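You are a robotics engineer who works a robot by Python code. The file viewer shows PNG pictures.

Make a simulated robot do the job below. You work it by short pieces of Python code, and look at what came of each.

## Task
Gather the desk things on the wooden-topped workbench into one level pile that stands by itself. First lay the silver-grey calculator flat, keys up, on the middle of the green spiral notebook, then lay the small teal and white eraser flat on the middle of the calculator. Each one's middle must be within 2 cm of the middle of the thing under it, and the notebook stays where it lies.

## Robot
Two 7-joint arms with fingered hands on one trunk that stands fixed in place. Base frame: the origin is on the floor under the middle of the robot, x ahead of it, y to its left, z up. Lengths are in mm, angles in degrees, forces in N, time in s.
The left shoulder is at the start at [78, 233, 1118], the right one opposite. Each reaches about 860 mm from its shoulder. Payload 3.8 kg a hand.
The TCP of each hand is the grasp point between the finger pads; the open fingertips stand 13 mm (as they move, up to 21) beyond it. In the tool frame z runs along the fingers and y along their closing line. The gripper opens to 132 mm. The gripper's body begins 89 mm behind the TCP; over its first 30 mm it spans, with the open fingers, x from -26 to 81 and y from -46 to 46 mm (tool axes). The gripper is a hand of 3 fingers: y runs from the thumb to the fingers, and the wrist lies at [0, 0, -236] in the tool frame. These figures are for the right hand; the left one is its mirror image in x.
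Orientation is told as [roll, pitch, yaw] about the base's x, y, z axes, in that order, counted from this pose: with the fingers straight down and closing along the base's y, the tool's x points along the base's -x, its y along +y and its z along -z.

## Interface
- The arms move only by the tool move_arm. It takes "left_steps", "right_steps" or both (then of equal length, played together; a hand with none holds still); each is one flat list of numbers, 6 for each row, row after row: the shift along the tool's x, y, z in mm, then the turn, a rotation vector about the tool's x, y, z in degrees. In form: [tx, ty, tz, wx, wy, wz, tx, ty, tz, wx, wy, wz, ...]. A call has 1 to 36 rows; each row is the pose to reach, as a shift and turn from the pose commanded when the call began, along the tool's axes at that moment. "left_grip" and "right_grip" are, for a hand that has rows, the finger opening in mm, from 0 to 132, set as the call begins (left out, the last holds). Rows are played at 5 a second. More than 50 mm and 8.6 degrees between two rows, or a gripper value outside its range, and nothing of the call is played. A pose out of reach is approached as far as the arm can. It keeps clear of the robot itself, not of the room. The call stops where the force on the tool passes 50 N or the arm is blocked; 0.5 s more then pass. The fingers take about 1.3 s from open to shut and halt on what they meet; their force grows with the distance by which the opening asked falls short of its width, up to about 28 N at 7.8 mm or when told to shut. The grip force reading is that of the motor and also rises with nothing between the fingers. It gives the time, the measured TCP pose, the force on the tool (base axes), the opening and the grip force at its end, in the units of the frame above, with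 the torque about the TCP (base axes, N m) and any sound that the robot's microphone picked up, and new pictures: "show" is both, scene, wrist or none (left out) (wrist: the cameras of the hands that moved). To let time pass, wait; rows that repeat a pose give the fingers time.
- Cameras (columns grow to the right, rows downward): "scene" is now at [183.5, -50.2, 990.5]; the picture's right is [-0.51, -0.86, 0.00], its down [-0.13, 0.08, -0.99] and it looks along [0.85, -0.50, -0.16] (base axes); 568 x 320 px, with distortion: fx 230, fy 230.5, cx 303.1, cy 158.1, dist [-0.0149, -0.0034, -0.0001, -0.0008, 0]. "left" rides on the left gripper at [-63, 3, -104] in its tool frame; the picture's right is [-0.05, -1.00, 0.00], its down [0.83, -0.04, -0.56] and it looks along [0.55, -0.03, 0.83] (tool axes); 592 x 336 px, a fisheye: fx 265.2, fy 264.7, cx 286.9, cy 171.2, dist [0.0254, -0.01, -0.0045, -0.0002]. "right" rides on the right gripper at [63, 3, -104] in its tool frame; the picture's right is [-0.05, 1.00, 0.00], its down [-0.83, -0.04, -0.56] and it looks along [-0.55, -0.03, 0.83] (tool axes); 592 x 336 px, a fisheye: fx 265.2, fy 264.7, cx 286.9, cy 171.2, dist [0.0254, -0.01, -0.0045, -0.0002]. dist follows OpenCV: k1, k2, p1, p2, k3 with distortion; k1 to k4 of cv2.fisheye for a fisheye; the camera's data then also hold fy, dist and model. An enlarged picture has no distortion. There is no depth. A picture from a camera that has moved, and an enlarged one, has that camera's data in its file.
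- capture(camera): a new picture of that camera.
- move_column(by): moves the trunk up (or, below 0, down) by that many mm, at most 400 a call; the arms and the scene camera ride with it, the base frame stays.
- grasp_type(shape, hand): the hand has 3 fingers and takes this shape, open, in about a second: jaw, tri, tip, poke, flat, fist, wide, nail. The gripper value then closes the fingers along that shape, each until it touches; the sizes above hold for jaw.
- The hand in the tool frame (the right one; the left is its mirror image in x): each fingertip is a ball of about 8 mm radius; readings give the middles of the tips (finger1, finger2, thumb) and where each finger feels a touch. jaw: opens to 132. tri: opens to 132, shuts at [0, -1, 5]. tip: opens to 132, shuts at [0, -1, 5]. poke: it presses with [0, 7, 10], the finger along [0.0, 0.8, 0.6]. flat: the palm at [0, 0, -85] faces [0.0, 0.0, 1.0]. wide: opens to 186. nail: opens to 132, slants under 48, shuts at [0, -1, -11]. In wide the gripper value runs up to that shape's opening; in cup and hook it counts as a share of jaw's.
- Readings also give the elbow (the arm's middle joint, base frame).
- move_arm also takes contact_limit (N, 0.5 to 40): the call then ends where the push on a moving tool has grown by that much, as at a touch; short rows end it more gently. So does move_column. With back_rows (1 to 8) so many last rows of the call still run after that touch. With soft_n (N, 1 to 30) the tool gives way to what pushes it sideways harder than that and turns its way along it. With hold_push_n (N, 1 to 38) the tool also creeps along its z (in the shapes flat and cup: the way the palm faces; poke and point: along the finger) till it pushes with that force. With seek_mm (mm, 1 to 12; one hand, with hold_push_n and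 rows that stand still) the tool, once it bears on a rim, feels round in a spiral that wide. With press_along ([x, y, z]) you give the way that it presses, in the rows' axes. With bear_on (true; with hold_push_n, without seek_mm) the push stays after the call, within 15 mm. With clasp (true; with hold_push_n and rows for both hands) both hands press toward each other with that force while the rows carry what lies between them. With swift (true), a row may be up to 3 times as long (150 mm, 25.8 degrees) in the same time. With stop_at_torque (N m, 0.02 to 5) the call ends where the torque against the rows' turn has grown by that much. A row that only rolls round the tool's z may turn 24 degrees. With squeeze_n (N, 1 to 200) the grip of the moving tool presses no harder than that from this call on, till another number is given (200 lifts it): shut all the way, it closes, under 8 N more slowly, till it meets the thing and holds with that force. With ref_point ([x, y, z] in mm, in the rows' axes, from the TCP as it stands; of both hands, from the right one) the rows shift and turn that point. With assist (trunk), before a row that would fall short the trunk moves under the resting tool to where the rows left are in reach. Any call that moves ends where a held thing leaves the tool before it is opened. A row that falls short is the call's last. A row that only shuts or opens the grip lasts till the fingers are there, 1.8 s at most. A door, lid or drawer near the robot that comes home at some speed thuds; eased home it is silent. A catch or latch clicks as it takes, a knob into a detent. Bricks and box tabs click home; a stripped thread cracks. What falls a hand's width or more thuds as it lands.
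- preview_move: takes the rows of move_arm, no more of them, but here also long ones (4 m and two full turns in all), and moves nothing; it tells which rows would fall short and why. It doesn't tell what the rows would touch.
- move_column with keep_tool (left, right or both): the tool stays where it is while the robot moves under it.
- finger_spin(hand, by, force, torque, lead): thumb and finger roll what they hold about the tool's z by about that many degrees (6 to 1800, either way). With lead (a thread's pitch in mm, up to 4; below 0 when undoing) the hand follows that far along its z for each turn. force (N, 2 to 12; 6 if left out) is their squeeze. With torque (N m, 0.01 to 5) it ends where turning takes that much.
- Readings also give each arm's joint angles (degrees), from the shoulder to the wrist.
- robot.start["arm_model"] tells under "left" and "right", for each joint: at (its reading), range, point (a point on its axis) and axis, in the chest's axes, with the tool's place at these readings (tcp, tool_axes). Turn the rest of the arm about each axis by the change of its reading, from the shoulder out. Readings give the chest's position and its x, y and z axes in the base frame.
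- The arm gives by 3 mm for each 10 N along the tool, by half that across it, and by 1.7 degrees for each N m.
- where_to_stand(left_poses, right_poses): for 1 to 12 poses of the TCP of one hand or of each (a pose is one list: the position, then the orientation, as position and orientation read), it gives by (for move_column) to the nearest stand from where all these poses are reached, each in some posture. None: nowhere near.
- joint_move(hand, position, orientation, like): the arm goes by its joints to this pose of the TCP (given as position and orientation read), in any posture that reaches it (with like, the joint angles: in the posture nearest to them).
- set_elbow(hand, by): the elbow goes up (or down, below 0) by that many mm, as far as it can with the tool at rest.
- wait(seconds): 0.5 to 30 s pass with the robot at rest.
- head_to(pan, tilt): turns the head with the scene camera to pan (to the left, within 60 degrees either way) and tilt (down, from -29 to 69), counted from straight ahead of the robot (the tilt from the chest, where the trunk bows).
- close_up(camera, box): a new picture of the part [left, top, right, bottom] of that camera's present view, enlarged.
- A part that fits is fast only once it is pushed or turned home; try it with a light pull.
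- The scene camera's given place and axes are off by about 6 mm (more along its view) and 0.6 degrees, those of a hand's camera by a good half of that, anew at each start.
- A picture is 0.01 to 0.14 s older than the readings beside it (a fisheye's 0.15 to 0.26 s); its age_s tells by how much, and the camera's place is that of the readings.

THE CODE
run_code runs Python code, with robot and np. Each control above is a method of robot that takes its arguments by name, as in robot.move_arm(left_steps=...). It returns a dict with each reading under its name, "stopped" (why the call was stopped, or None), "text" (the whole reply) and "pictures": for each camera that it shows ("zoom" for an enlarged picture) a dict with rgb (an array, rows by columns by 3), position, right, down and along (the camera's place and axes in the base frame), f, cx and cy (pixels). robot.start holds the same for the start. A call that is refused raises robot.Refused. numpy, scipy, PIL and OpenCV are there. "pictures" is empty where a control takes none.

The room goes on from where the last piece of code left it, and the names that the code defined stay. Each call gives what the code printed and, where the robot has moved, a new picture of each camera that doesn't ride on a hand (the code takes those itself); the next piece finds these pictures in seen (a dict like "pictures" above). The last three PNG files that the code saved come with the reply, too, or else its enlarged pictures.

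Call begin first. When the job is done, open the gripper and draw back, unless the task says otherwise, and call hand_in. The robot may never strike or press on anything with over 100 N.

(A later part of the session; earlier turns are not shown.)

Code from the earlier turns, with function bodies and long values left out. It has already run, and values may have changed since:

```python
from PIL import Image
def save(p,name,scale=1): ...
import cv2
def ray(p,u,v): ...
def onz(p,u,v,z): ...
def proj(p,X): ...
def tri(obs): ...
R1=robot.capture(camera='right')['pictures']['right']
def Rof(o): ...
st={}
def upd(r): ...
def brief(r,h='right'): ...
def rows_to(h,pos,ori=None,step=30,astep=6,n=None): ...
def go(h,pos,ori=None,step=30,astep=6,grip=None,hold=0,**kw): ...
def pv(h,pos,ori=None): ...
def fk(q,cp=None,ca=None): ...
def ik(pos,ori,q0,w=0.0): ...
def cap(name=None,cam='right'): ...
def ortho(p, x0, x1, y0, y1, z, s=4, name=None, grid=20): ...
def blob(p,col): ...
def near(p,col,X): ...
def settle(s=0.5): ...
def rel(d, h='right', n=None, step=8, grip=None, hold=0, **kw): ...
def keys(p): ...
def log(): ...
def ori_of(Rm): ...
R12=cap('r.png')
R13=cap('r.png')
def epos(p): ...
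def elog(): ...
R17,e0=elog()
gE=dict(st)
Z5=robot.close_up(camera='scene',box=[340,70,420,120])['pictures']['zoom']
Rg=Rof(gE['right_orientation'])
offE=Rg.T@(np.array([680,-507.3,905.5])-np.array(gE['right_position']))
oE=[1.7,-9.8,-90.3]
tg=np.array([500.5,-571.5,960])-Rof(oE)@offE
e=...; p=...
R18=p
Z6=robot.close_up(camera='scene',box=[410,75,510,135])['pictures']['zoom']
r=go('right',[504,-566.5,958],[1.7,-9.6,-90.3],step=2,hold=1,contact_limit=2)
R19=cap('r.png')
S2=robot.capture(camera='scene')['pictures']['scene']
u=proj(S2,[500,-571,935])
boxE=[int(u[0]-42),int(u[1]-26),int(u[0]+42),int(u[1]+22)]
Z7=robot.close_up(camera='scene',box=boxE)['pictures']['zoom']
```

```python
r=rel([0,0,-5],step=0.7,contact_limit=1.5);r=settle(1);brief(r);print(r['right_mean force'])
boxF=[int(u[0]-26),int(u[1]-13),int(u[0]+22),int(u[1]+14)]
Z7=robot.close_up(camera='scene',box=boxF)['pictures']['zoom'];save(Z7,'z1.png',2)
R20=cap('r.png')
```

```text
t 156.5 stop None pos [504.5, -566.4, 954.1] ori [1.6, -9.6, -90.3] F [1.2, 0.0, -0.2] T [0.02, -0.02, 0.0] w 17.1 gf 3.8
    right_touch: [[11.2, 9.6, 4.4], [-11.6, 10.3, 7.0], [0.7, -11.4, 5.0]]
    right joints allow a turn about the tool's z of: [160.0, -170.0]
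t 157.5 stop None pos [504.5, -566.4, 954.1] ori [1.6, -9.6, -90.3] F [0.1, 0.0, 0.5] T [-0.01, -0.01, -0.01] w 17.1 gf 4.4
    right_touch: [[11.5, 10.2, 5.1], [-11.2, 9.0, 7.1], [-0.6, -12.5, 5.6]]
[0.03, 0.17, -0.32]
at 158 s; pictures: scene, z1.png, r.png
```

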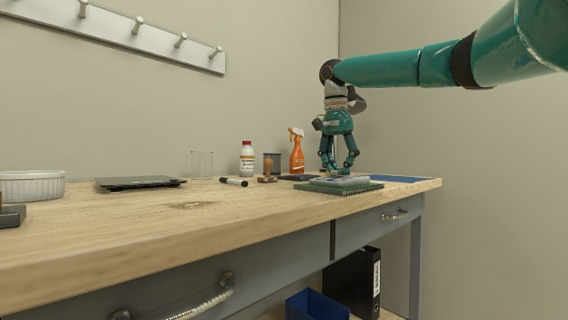

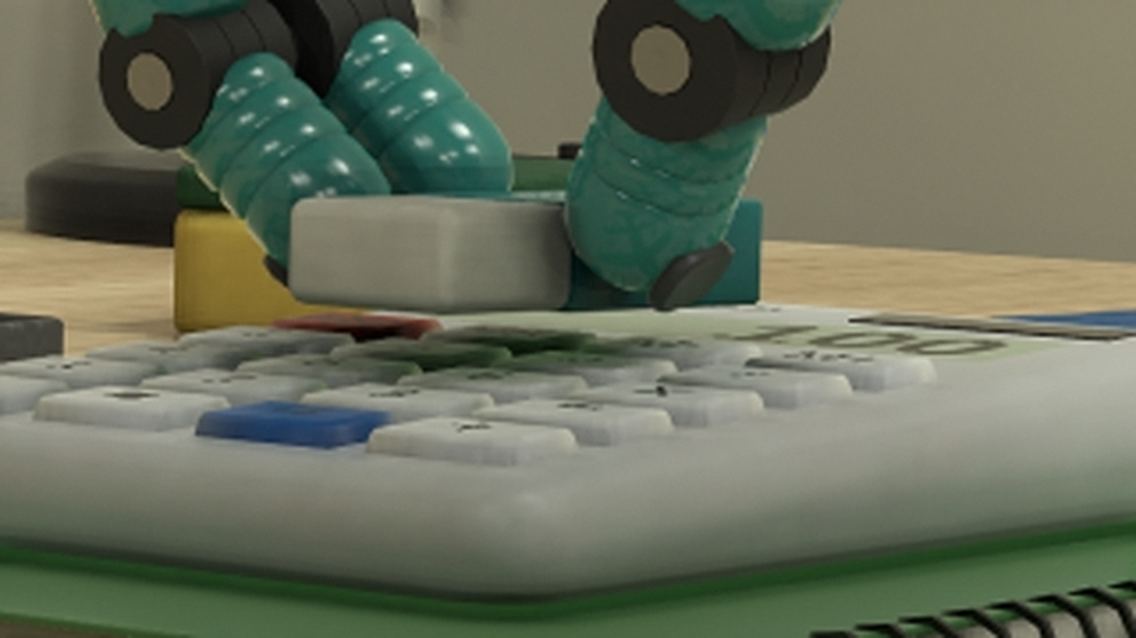

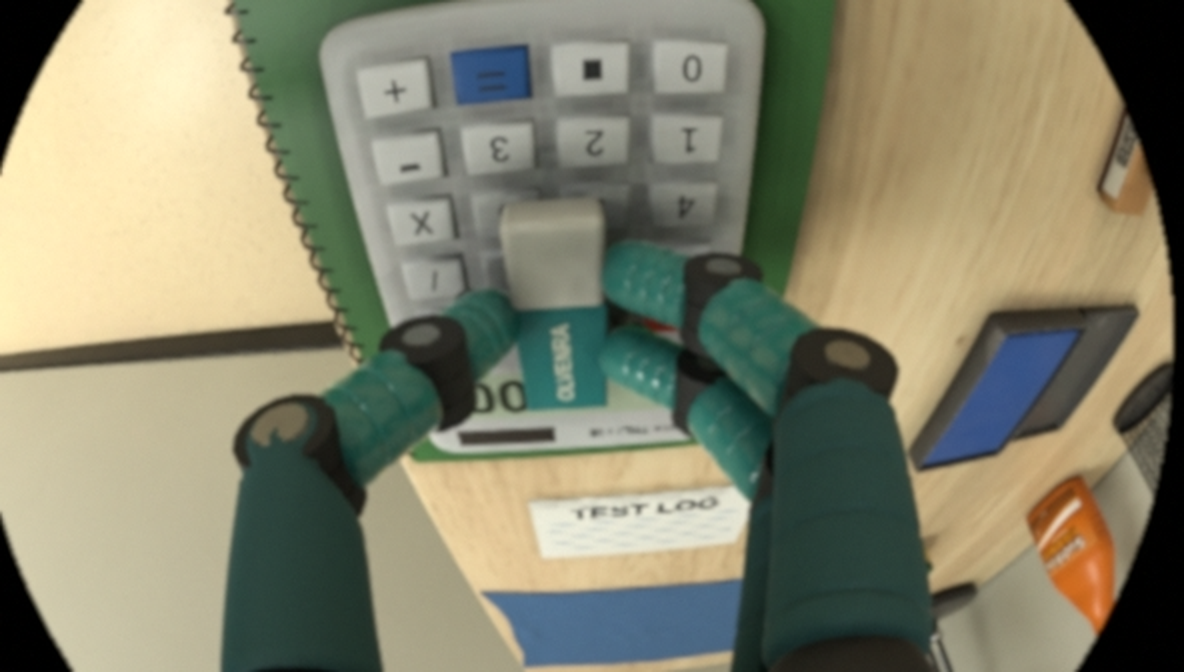

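```python
np.set_printoptions(precision=2,suppress=True)
print({k:v for k,v in Z7.items() if k!='rgb'})
def onx(p,u,v,x):
    r=ray(p,u,v);o=np.array(p['position']);return o+r*(x-o[0])/r[0]
o=onx(Z7,580/2,358/2,489.5);print('key9',o)
for nm,uv in dict(eq=(295,410),k3=(398,392),k6=(487,375),k9=(580,358),Mm=(668,343),e_near=(445,308),e_mid=(570,308),e_far=(760,302),etop_near=(445,199),etop_far=(760,202),thumbnail=(670,309)).items():
    print(nm,onx(Z7,uv[0]/2,uv[1]/2,489.5))
```

```text
{'position': array([162.1, -68.7, 979.5]), 'right': array([-0.72, -0.7 ,  0.  ]), 'down': array([-0.,  0., -1.]), 'along': array([ 0.7 , -0.72, -0.  ]), 'f': 2717.4, 'cx': -176.6, 'cy': -45.8, 'age_s': 0.04}
key9 [ 489.5  -545.53  932.05]
eq [ 489.5  -496.67  929.85]
k3 [ 489.5  -513.62  930.53]
k6 [ 489.5 -528.9  931.3]
k9 [ 489.5  -545.53  932.05]
Mm [ 489.5  -561.93  932.68]
e_near [ 489.5  -521.61  938.57]
e_mid [ 489.5 -543.7  937.4]
e_far [ 489.5  -579.82  936.14]
etop_near [ 489.5  -521.61  949.66]
etop_far [ 489.5  -579.81  947.08]
thumbnail [ 489.5  -562.31  936.3 ]
at 158 s; pictures: none, as the robot has not moved
```

```python
rows=[]
for a in (-1,-2,-3,-3.5,-3.5): rows+=[0,0,0,0,a,0]
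r=upd(robot.move_arm(right_steps=rows,ref_point=[-3.3,-1,11.3]));brief(r);settle()
Z7=robot.close_up(camera='scene',box=boxF)['pictures']['zoom'];save(Z7,'z0.png',2)
r=rel([0,0,-2],step=0.5,contact_limit=1.5);r=settle(1);brief(r);print(r['right_mean force'])
Z7=robot.close_up(camera='scene',box=boxF)['pictures']['zoom'];save(Z7,'z1.png',2)
R20=cap('r.png')
```

```text
t 159.2 stop None pos [503.5, -564.5, 952.9] ori [2.0, -13.1, -90.4] F [-0.3, 0.4, -1.5] T [0.0, 0.01, -0.02] w 17.1 gf 3.6
    right_touch: [[10.6, 9.4, 4.8], [-10.4, 9.9, 7.4], [0.1, -11.2, 5.0]]
    right joints allow a turn about the tool's z of: [160.0, -180.0]
t 160.9 stop None pos [504.2, -565.5, 951.4] ori [2.0, -13.0, -90.4] F [0.0, 0.3, 0.6] T [-0.02, -0.03, -0.01] w 15.5 gf 4.4
    right_touch: [[10.4, 12.4, 4.6], [-9.9, 12.3, 10.7], [0.0, -9.8, 4.4]]
    right joints allow a turn about the tool's z of: [160.0, -180.0]
t 161.9 stop None pos [504.2, -565.4, 951.5] ori [2.0, -13.1, -90.4] F [0.6, 0.5, -0.6] T [-0.07, -0.02, 0.02] w 15.5 gf 3.6
    right_touch: [[10.8, 12.1, 5.1], [-10.3, 12.4, 11.1], [0.2, -9.7, 5.3]]
[0.08, -0.21, 0.22]
at 162 s; pictures: scene, z0.png, z1.png, r.png
```

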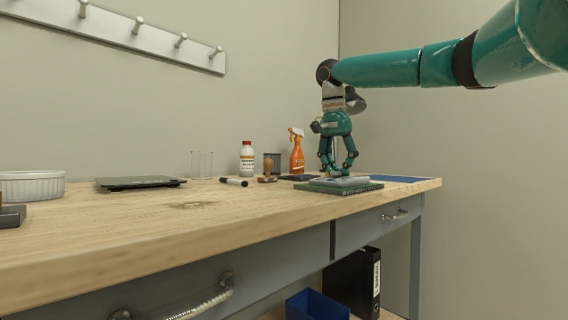

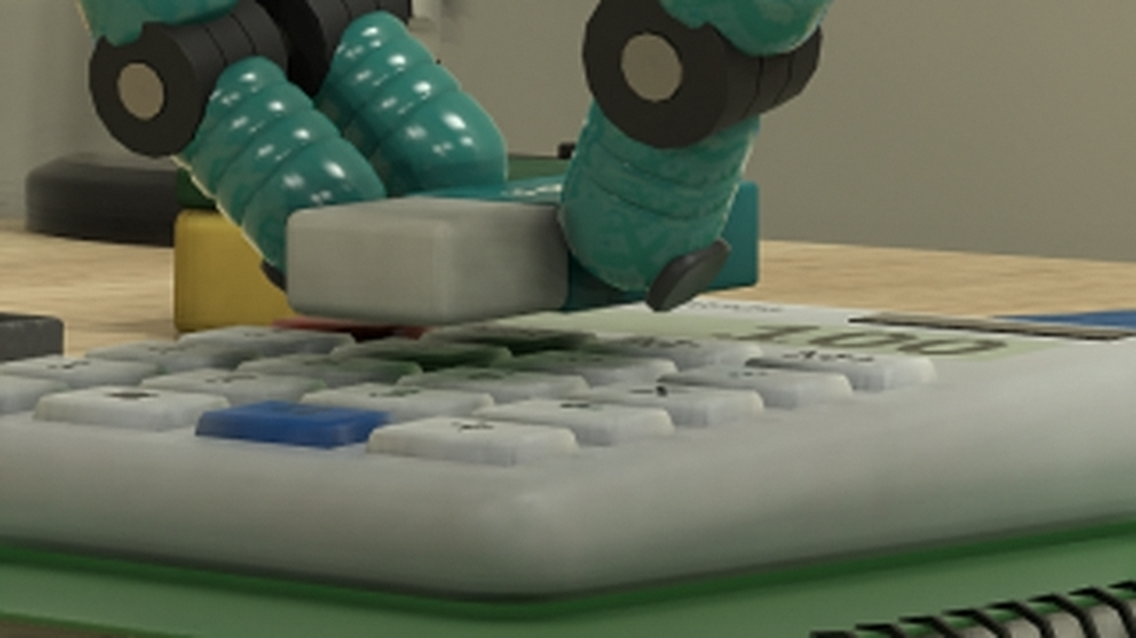

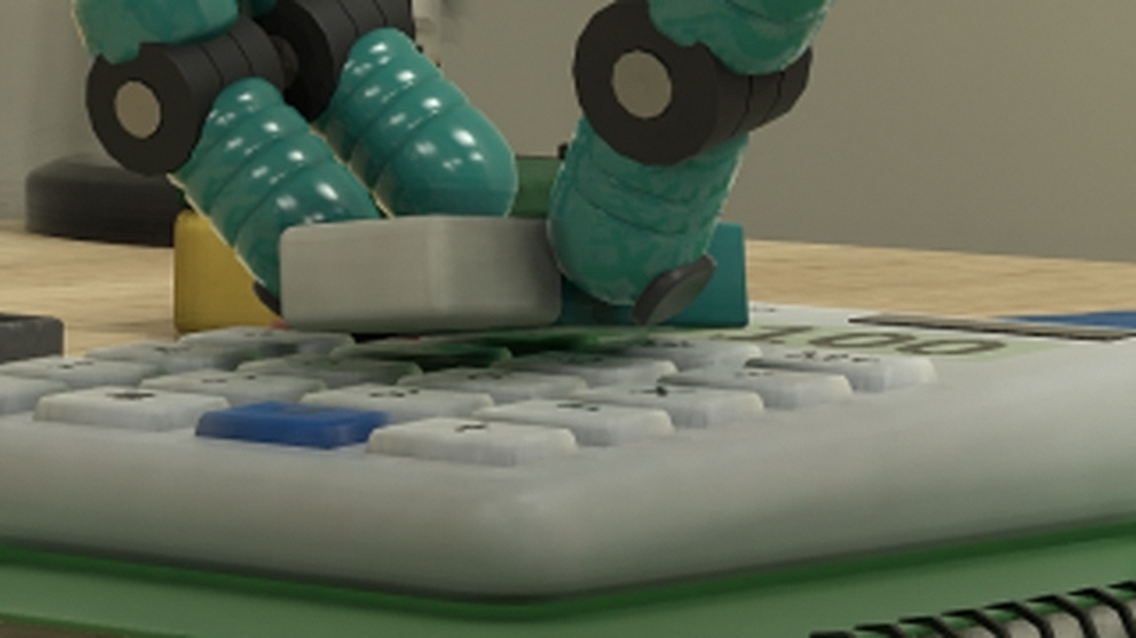

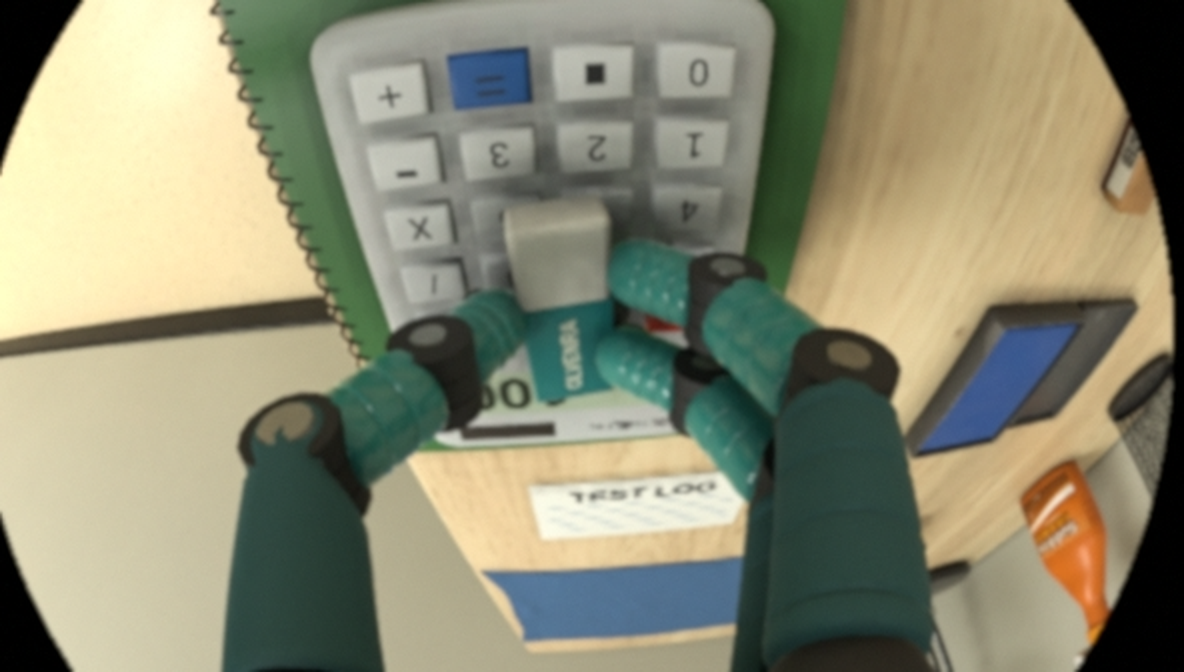

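```python
r=rel([0,0,0],n=1,grip=22,hold=3)
r=rel([0,0,0],n=1,grip=36,hold=3);print(r['right_fingertips'])
Z7=robot.close_up(camera='scene',box=boxF)['pictures']['zoom'];save(Z7,'z1.png',2)
R21=cap('r.png')
```

```text
t 164.0 stop None pos [504.2, -565.4, 951.3] ori [2.0, -13.0, -90.4] F [-0.1, 0.3, 0.2] T [-0.02, 0.0, 0.01] w 20.8 gf 0.0
    right joints allow a turn about the tool's z of: [160.0, -180.0]
t 165.4 stop None pos [504.2, -565.5, 951.3] ori [2.0, -13.0, -90.4] F [0.3, 0.8, 0.2] T [0.0, 0.03, 0.0] w 34.7 gf 0.1
    right joints allow a turn about the tool's z of: [160.0, -180.0]
[[12.7, 25.5, 4.5], [-12.2, 26.0, 5.6], [-0.5, -26.7, 5.1]]
at 166 s; pictures: scene, z1.png, r.png
```

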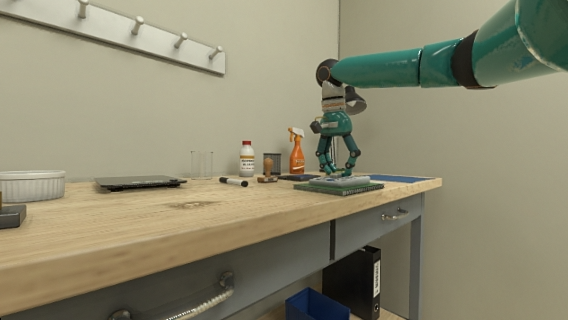

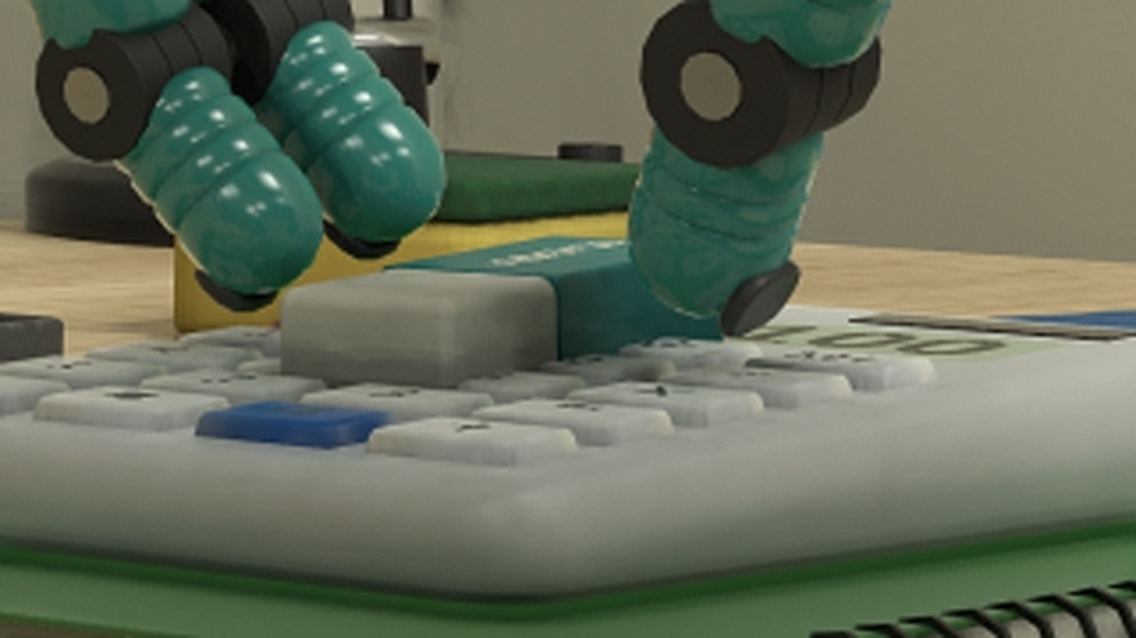

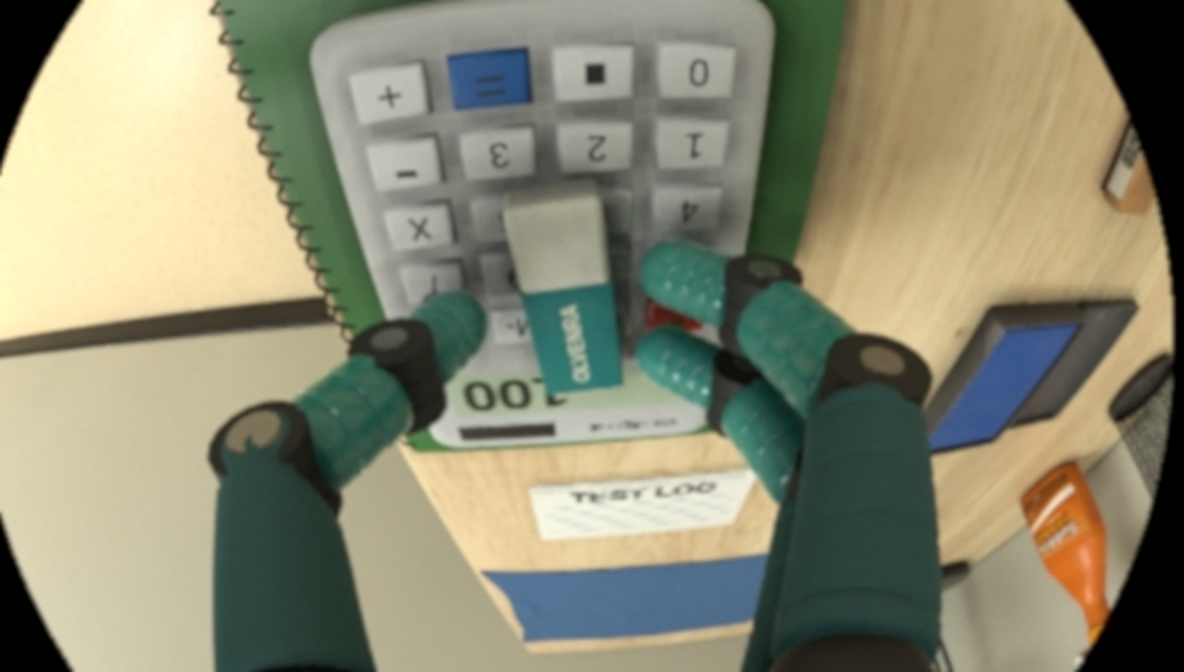

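```python
r=rel([0,0,30],step=4)
r=rel([0,0,30],step=10,grip=132,hold=2);settle()
r=go('right',[501,-590,1040],[0,10,-90],step=10,astep=3,hold=1);settle()
R22=cap('r.png')
ortho(R22,400,620,-700,-440,944,s=4,name='o.png',grid=10);
Z7=robot.close_up(camera='scene',box=boxE)['pictures']['zoom'];save(Z7,'z1.png',2)
print(R22['position'])
```

```text
t 167.8 stop None pos [503.6, -566.1, 981.2] ori [2.0, -13.0, -90.4] F [0.5, -0.4, 0.2] T [0.01, -0.01, 0.01] w 34.7 gf 0.1
    right joints allow a turn about the tool's z of: [160.0, -170.0]
t 169.3 stop None pos [504.3, -565.5, 1009.6] ori [2.0, -13.0, -90.4] F [0.1, 0.3, -0.7] T [0.0, 0.01, 0.02] w 131.7 gf 0.0
    right joints allow a turn about the tool's z of: [160.0, -170.0]
t 172.0 stop None pos [501.3, -590.2, 1041.0] ori [-0.3, 10.1, -90.0] F [0.7, -0.4, -0.1] T [0.0, -0.02, 0.01] w 131.7 gf 0.0
    right joints allow a turn about the tool's z of: [190.0, -150.0]
[ 505.6 -545.4 1154.7]
at 173 s; pictures: scene, r.png, o.png, z1.png
```

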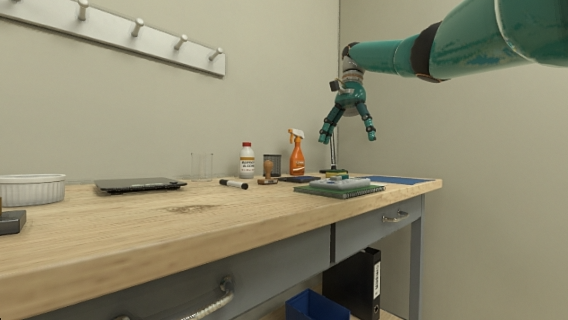

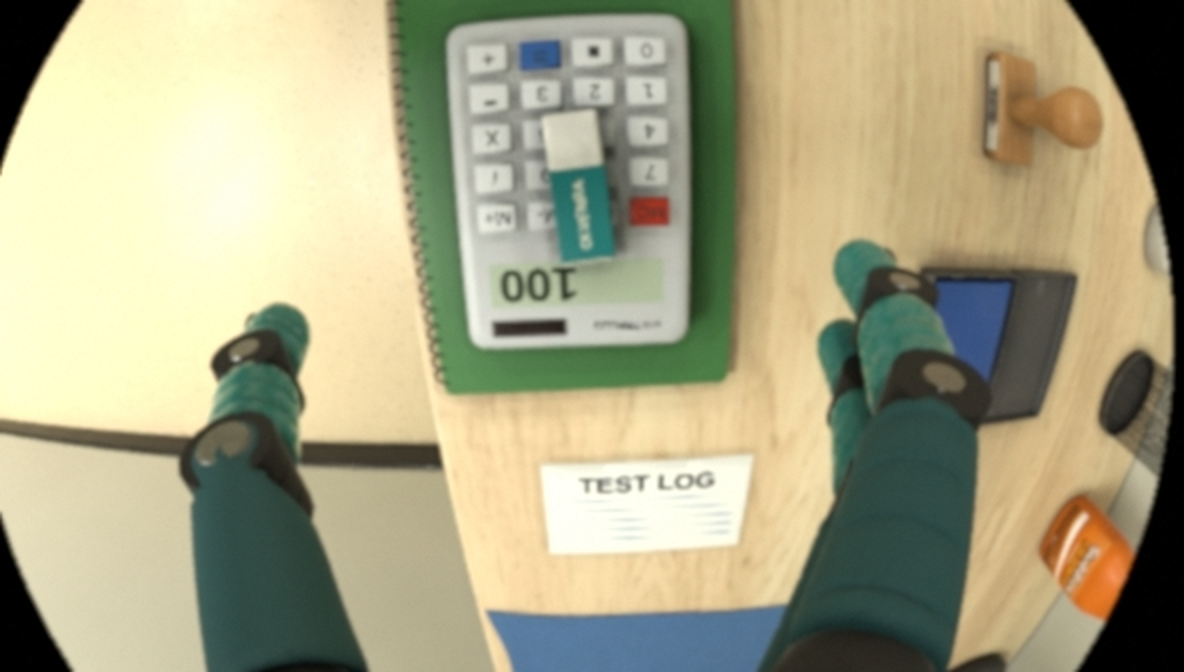

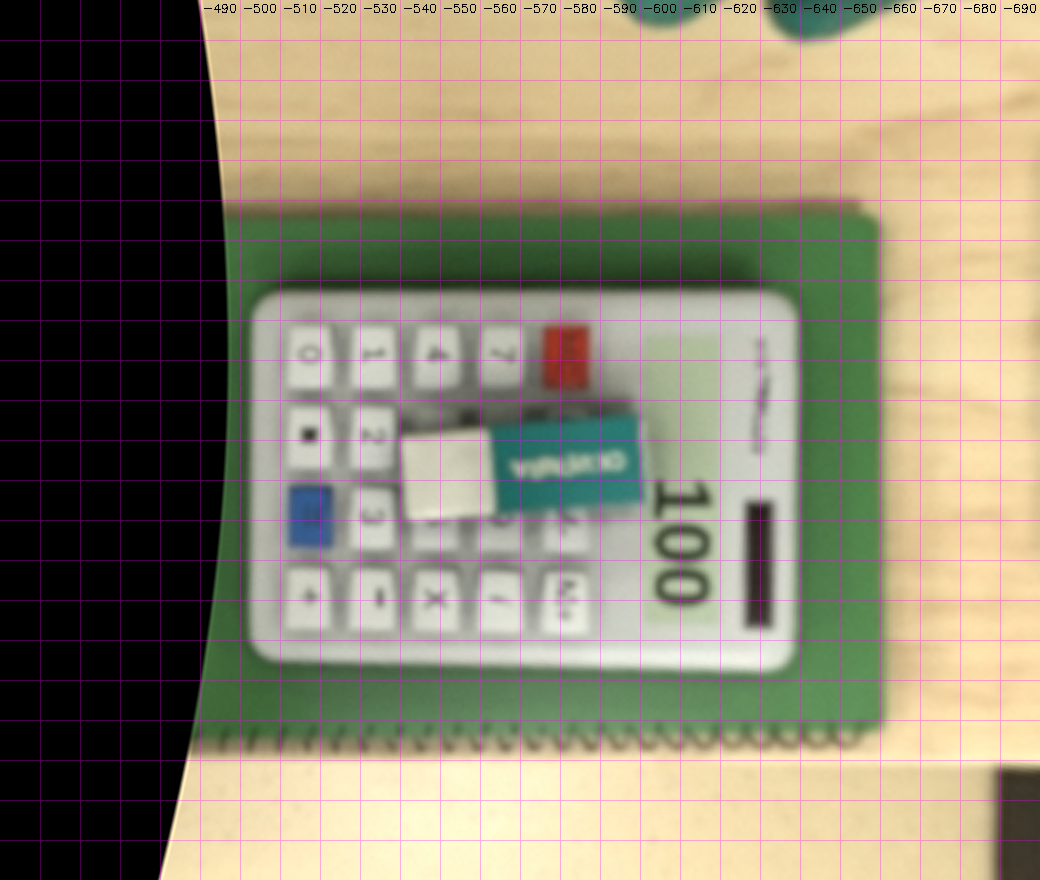

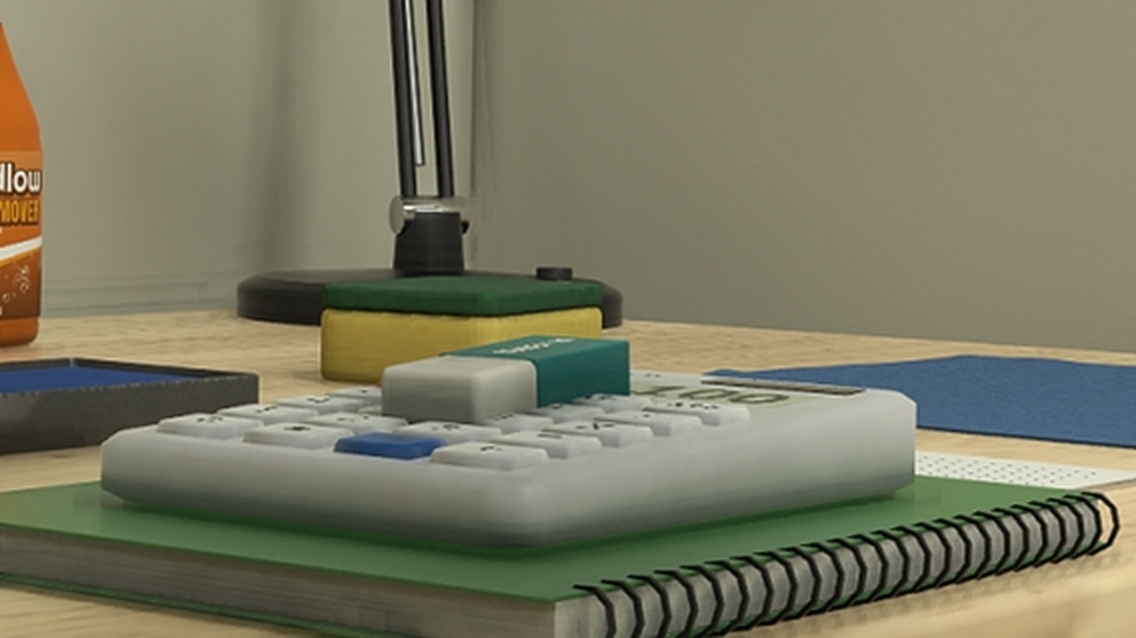

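```python
r=upd(robot.move_column(by=70));brief(r);settle()
pv('right',[400,-470,1130],[0,0,-30])
r=go('right',[400,-470,1130],[0,0,-30],step=15,astep=5,hold=1)
r=upd(robot.head_to(pan=-30,tilt=18));settle(3)
R23=cap('r.png')
a=ortho(R1,400,900,-950,-250,912,s=1.4,grid=50);b=ortho(R23,400,900,-950,-250,912,s=1.4,grid=50)
Image.fromarray(np.vstack([a,b])).save('cmp.png')
S3=robot.capture(camera='scene')['pictures']['scene'];u=proj(S3,[520,-560,925])
Z8=robot.close_up(camera='scene',box=[int(u[0]-90),int(u[1]-55),int(u[0]+80),int(u[1]+40)])['pictures']['zoom'];save(Z8,'z1.png',2)
```

```text
t 174.4 stop None pos [500.7, -589.1, 1106.4] ori [-0.3, 9.7, -90.0] F [0.4, 1.1, -0.4] T [-0.01, 0.02, 0.0] w 131.7 gf 0.1
every row is in reach
right fingertips at the last pose, as now bent (base frame): [[427.0, -399.0, 1126.0], [447.0, -411.0, 1126.0], [363.0, -534.0, 1127.0]]
t 178.3 stop None pos [399.5, -468.9, 1131.4] ori [0.3, 0.2, -30.1] F [-0.4, 0.3, 1.0] T [0.01, -0.04, 0.03] w 131.7 gf 0.0
    right joints allow a turn about the tool's z of: [210.0, -130.0]
at 183 s; pictures: scene, r.png, cmp.png, z1.png
```

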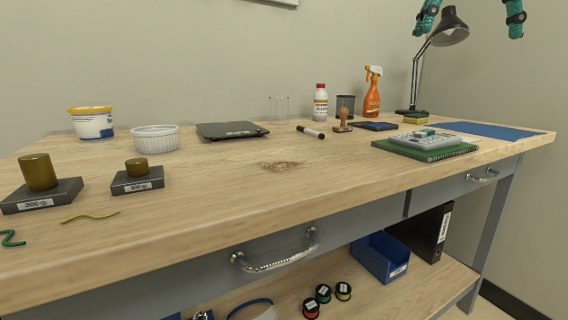

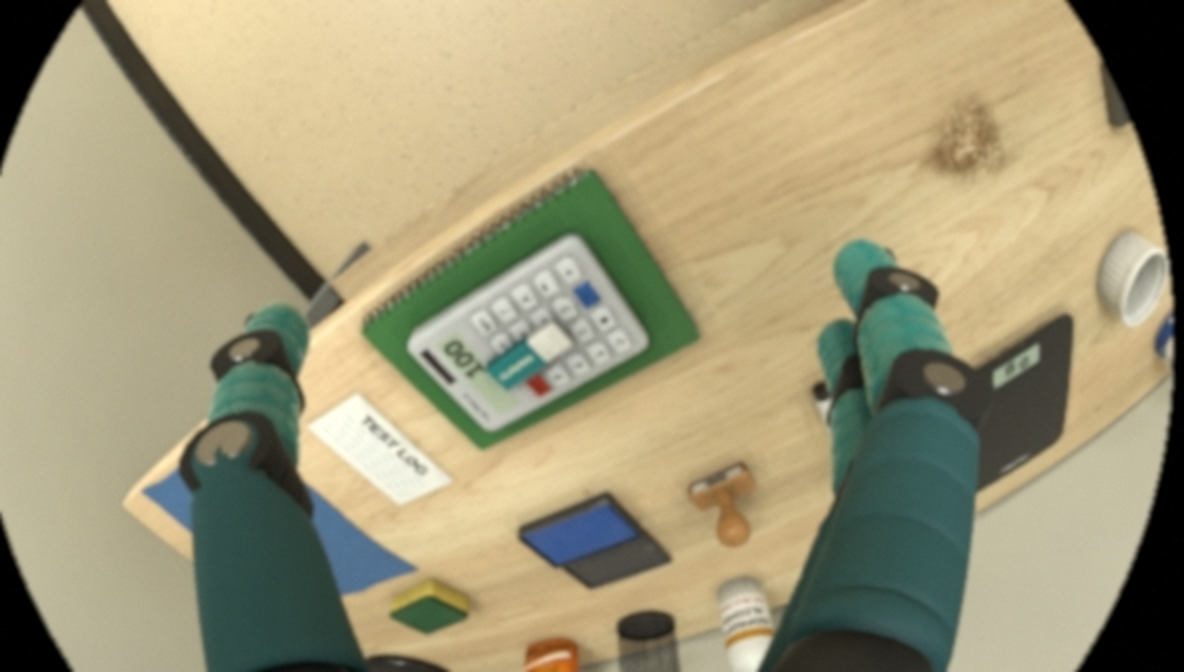

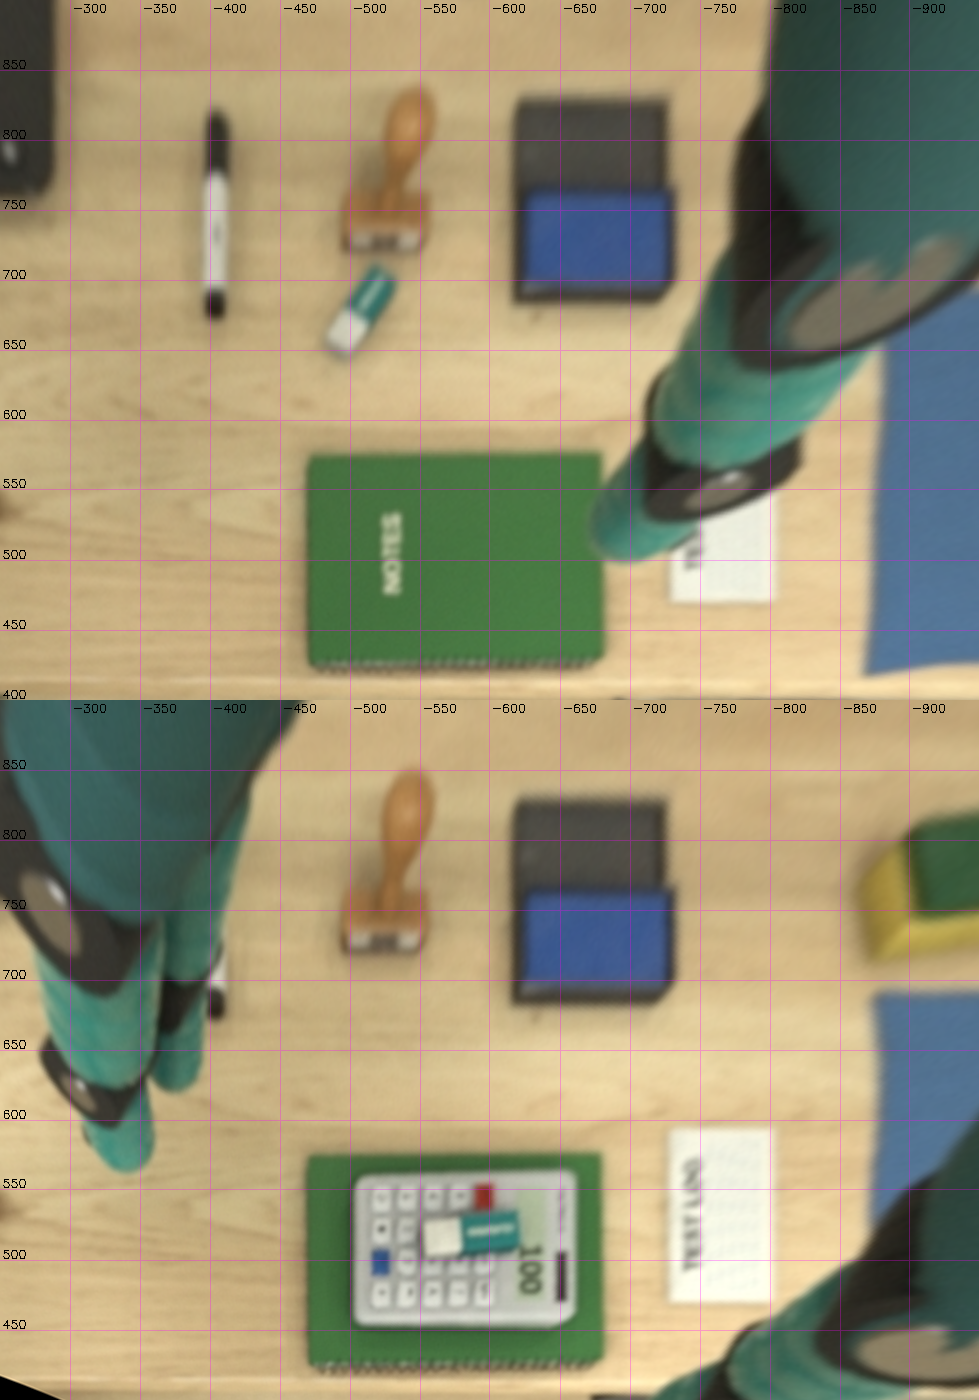

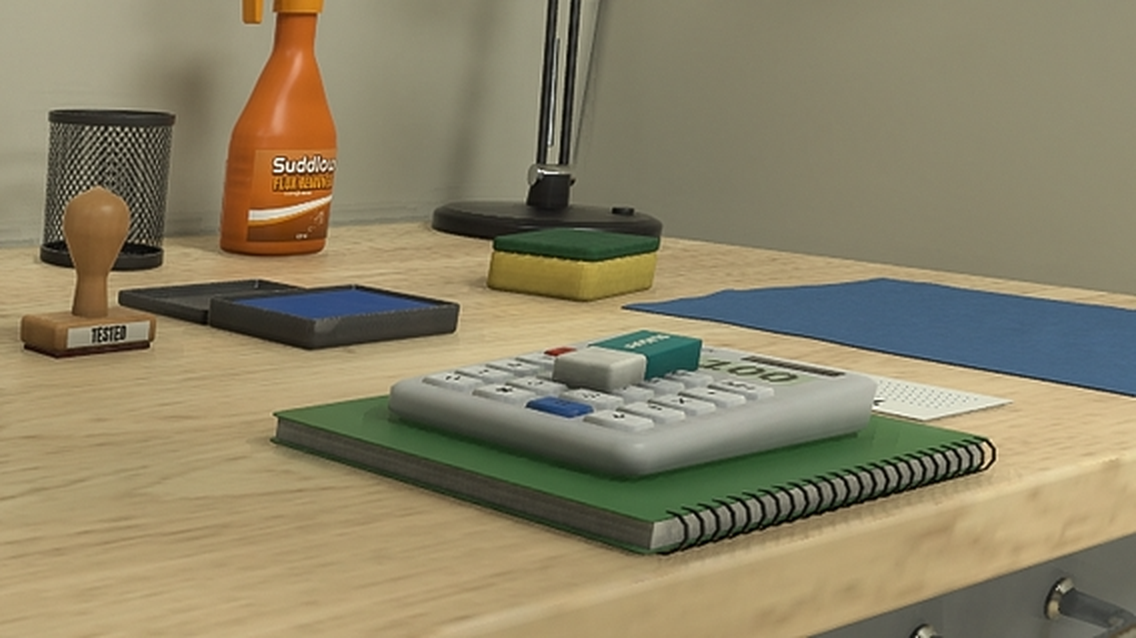

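Request:
hand_in()

```text
Handed in.
```

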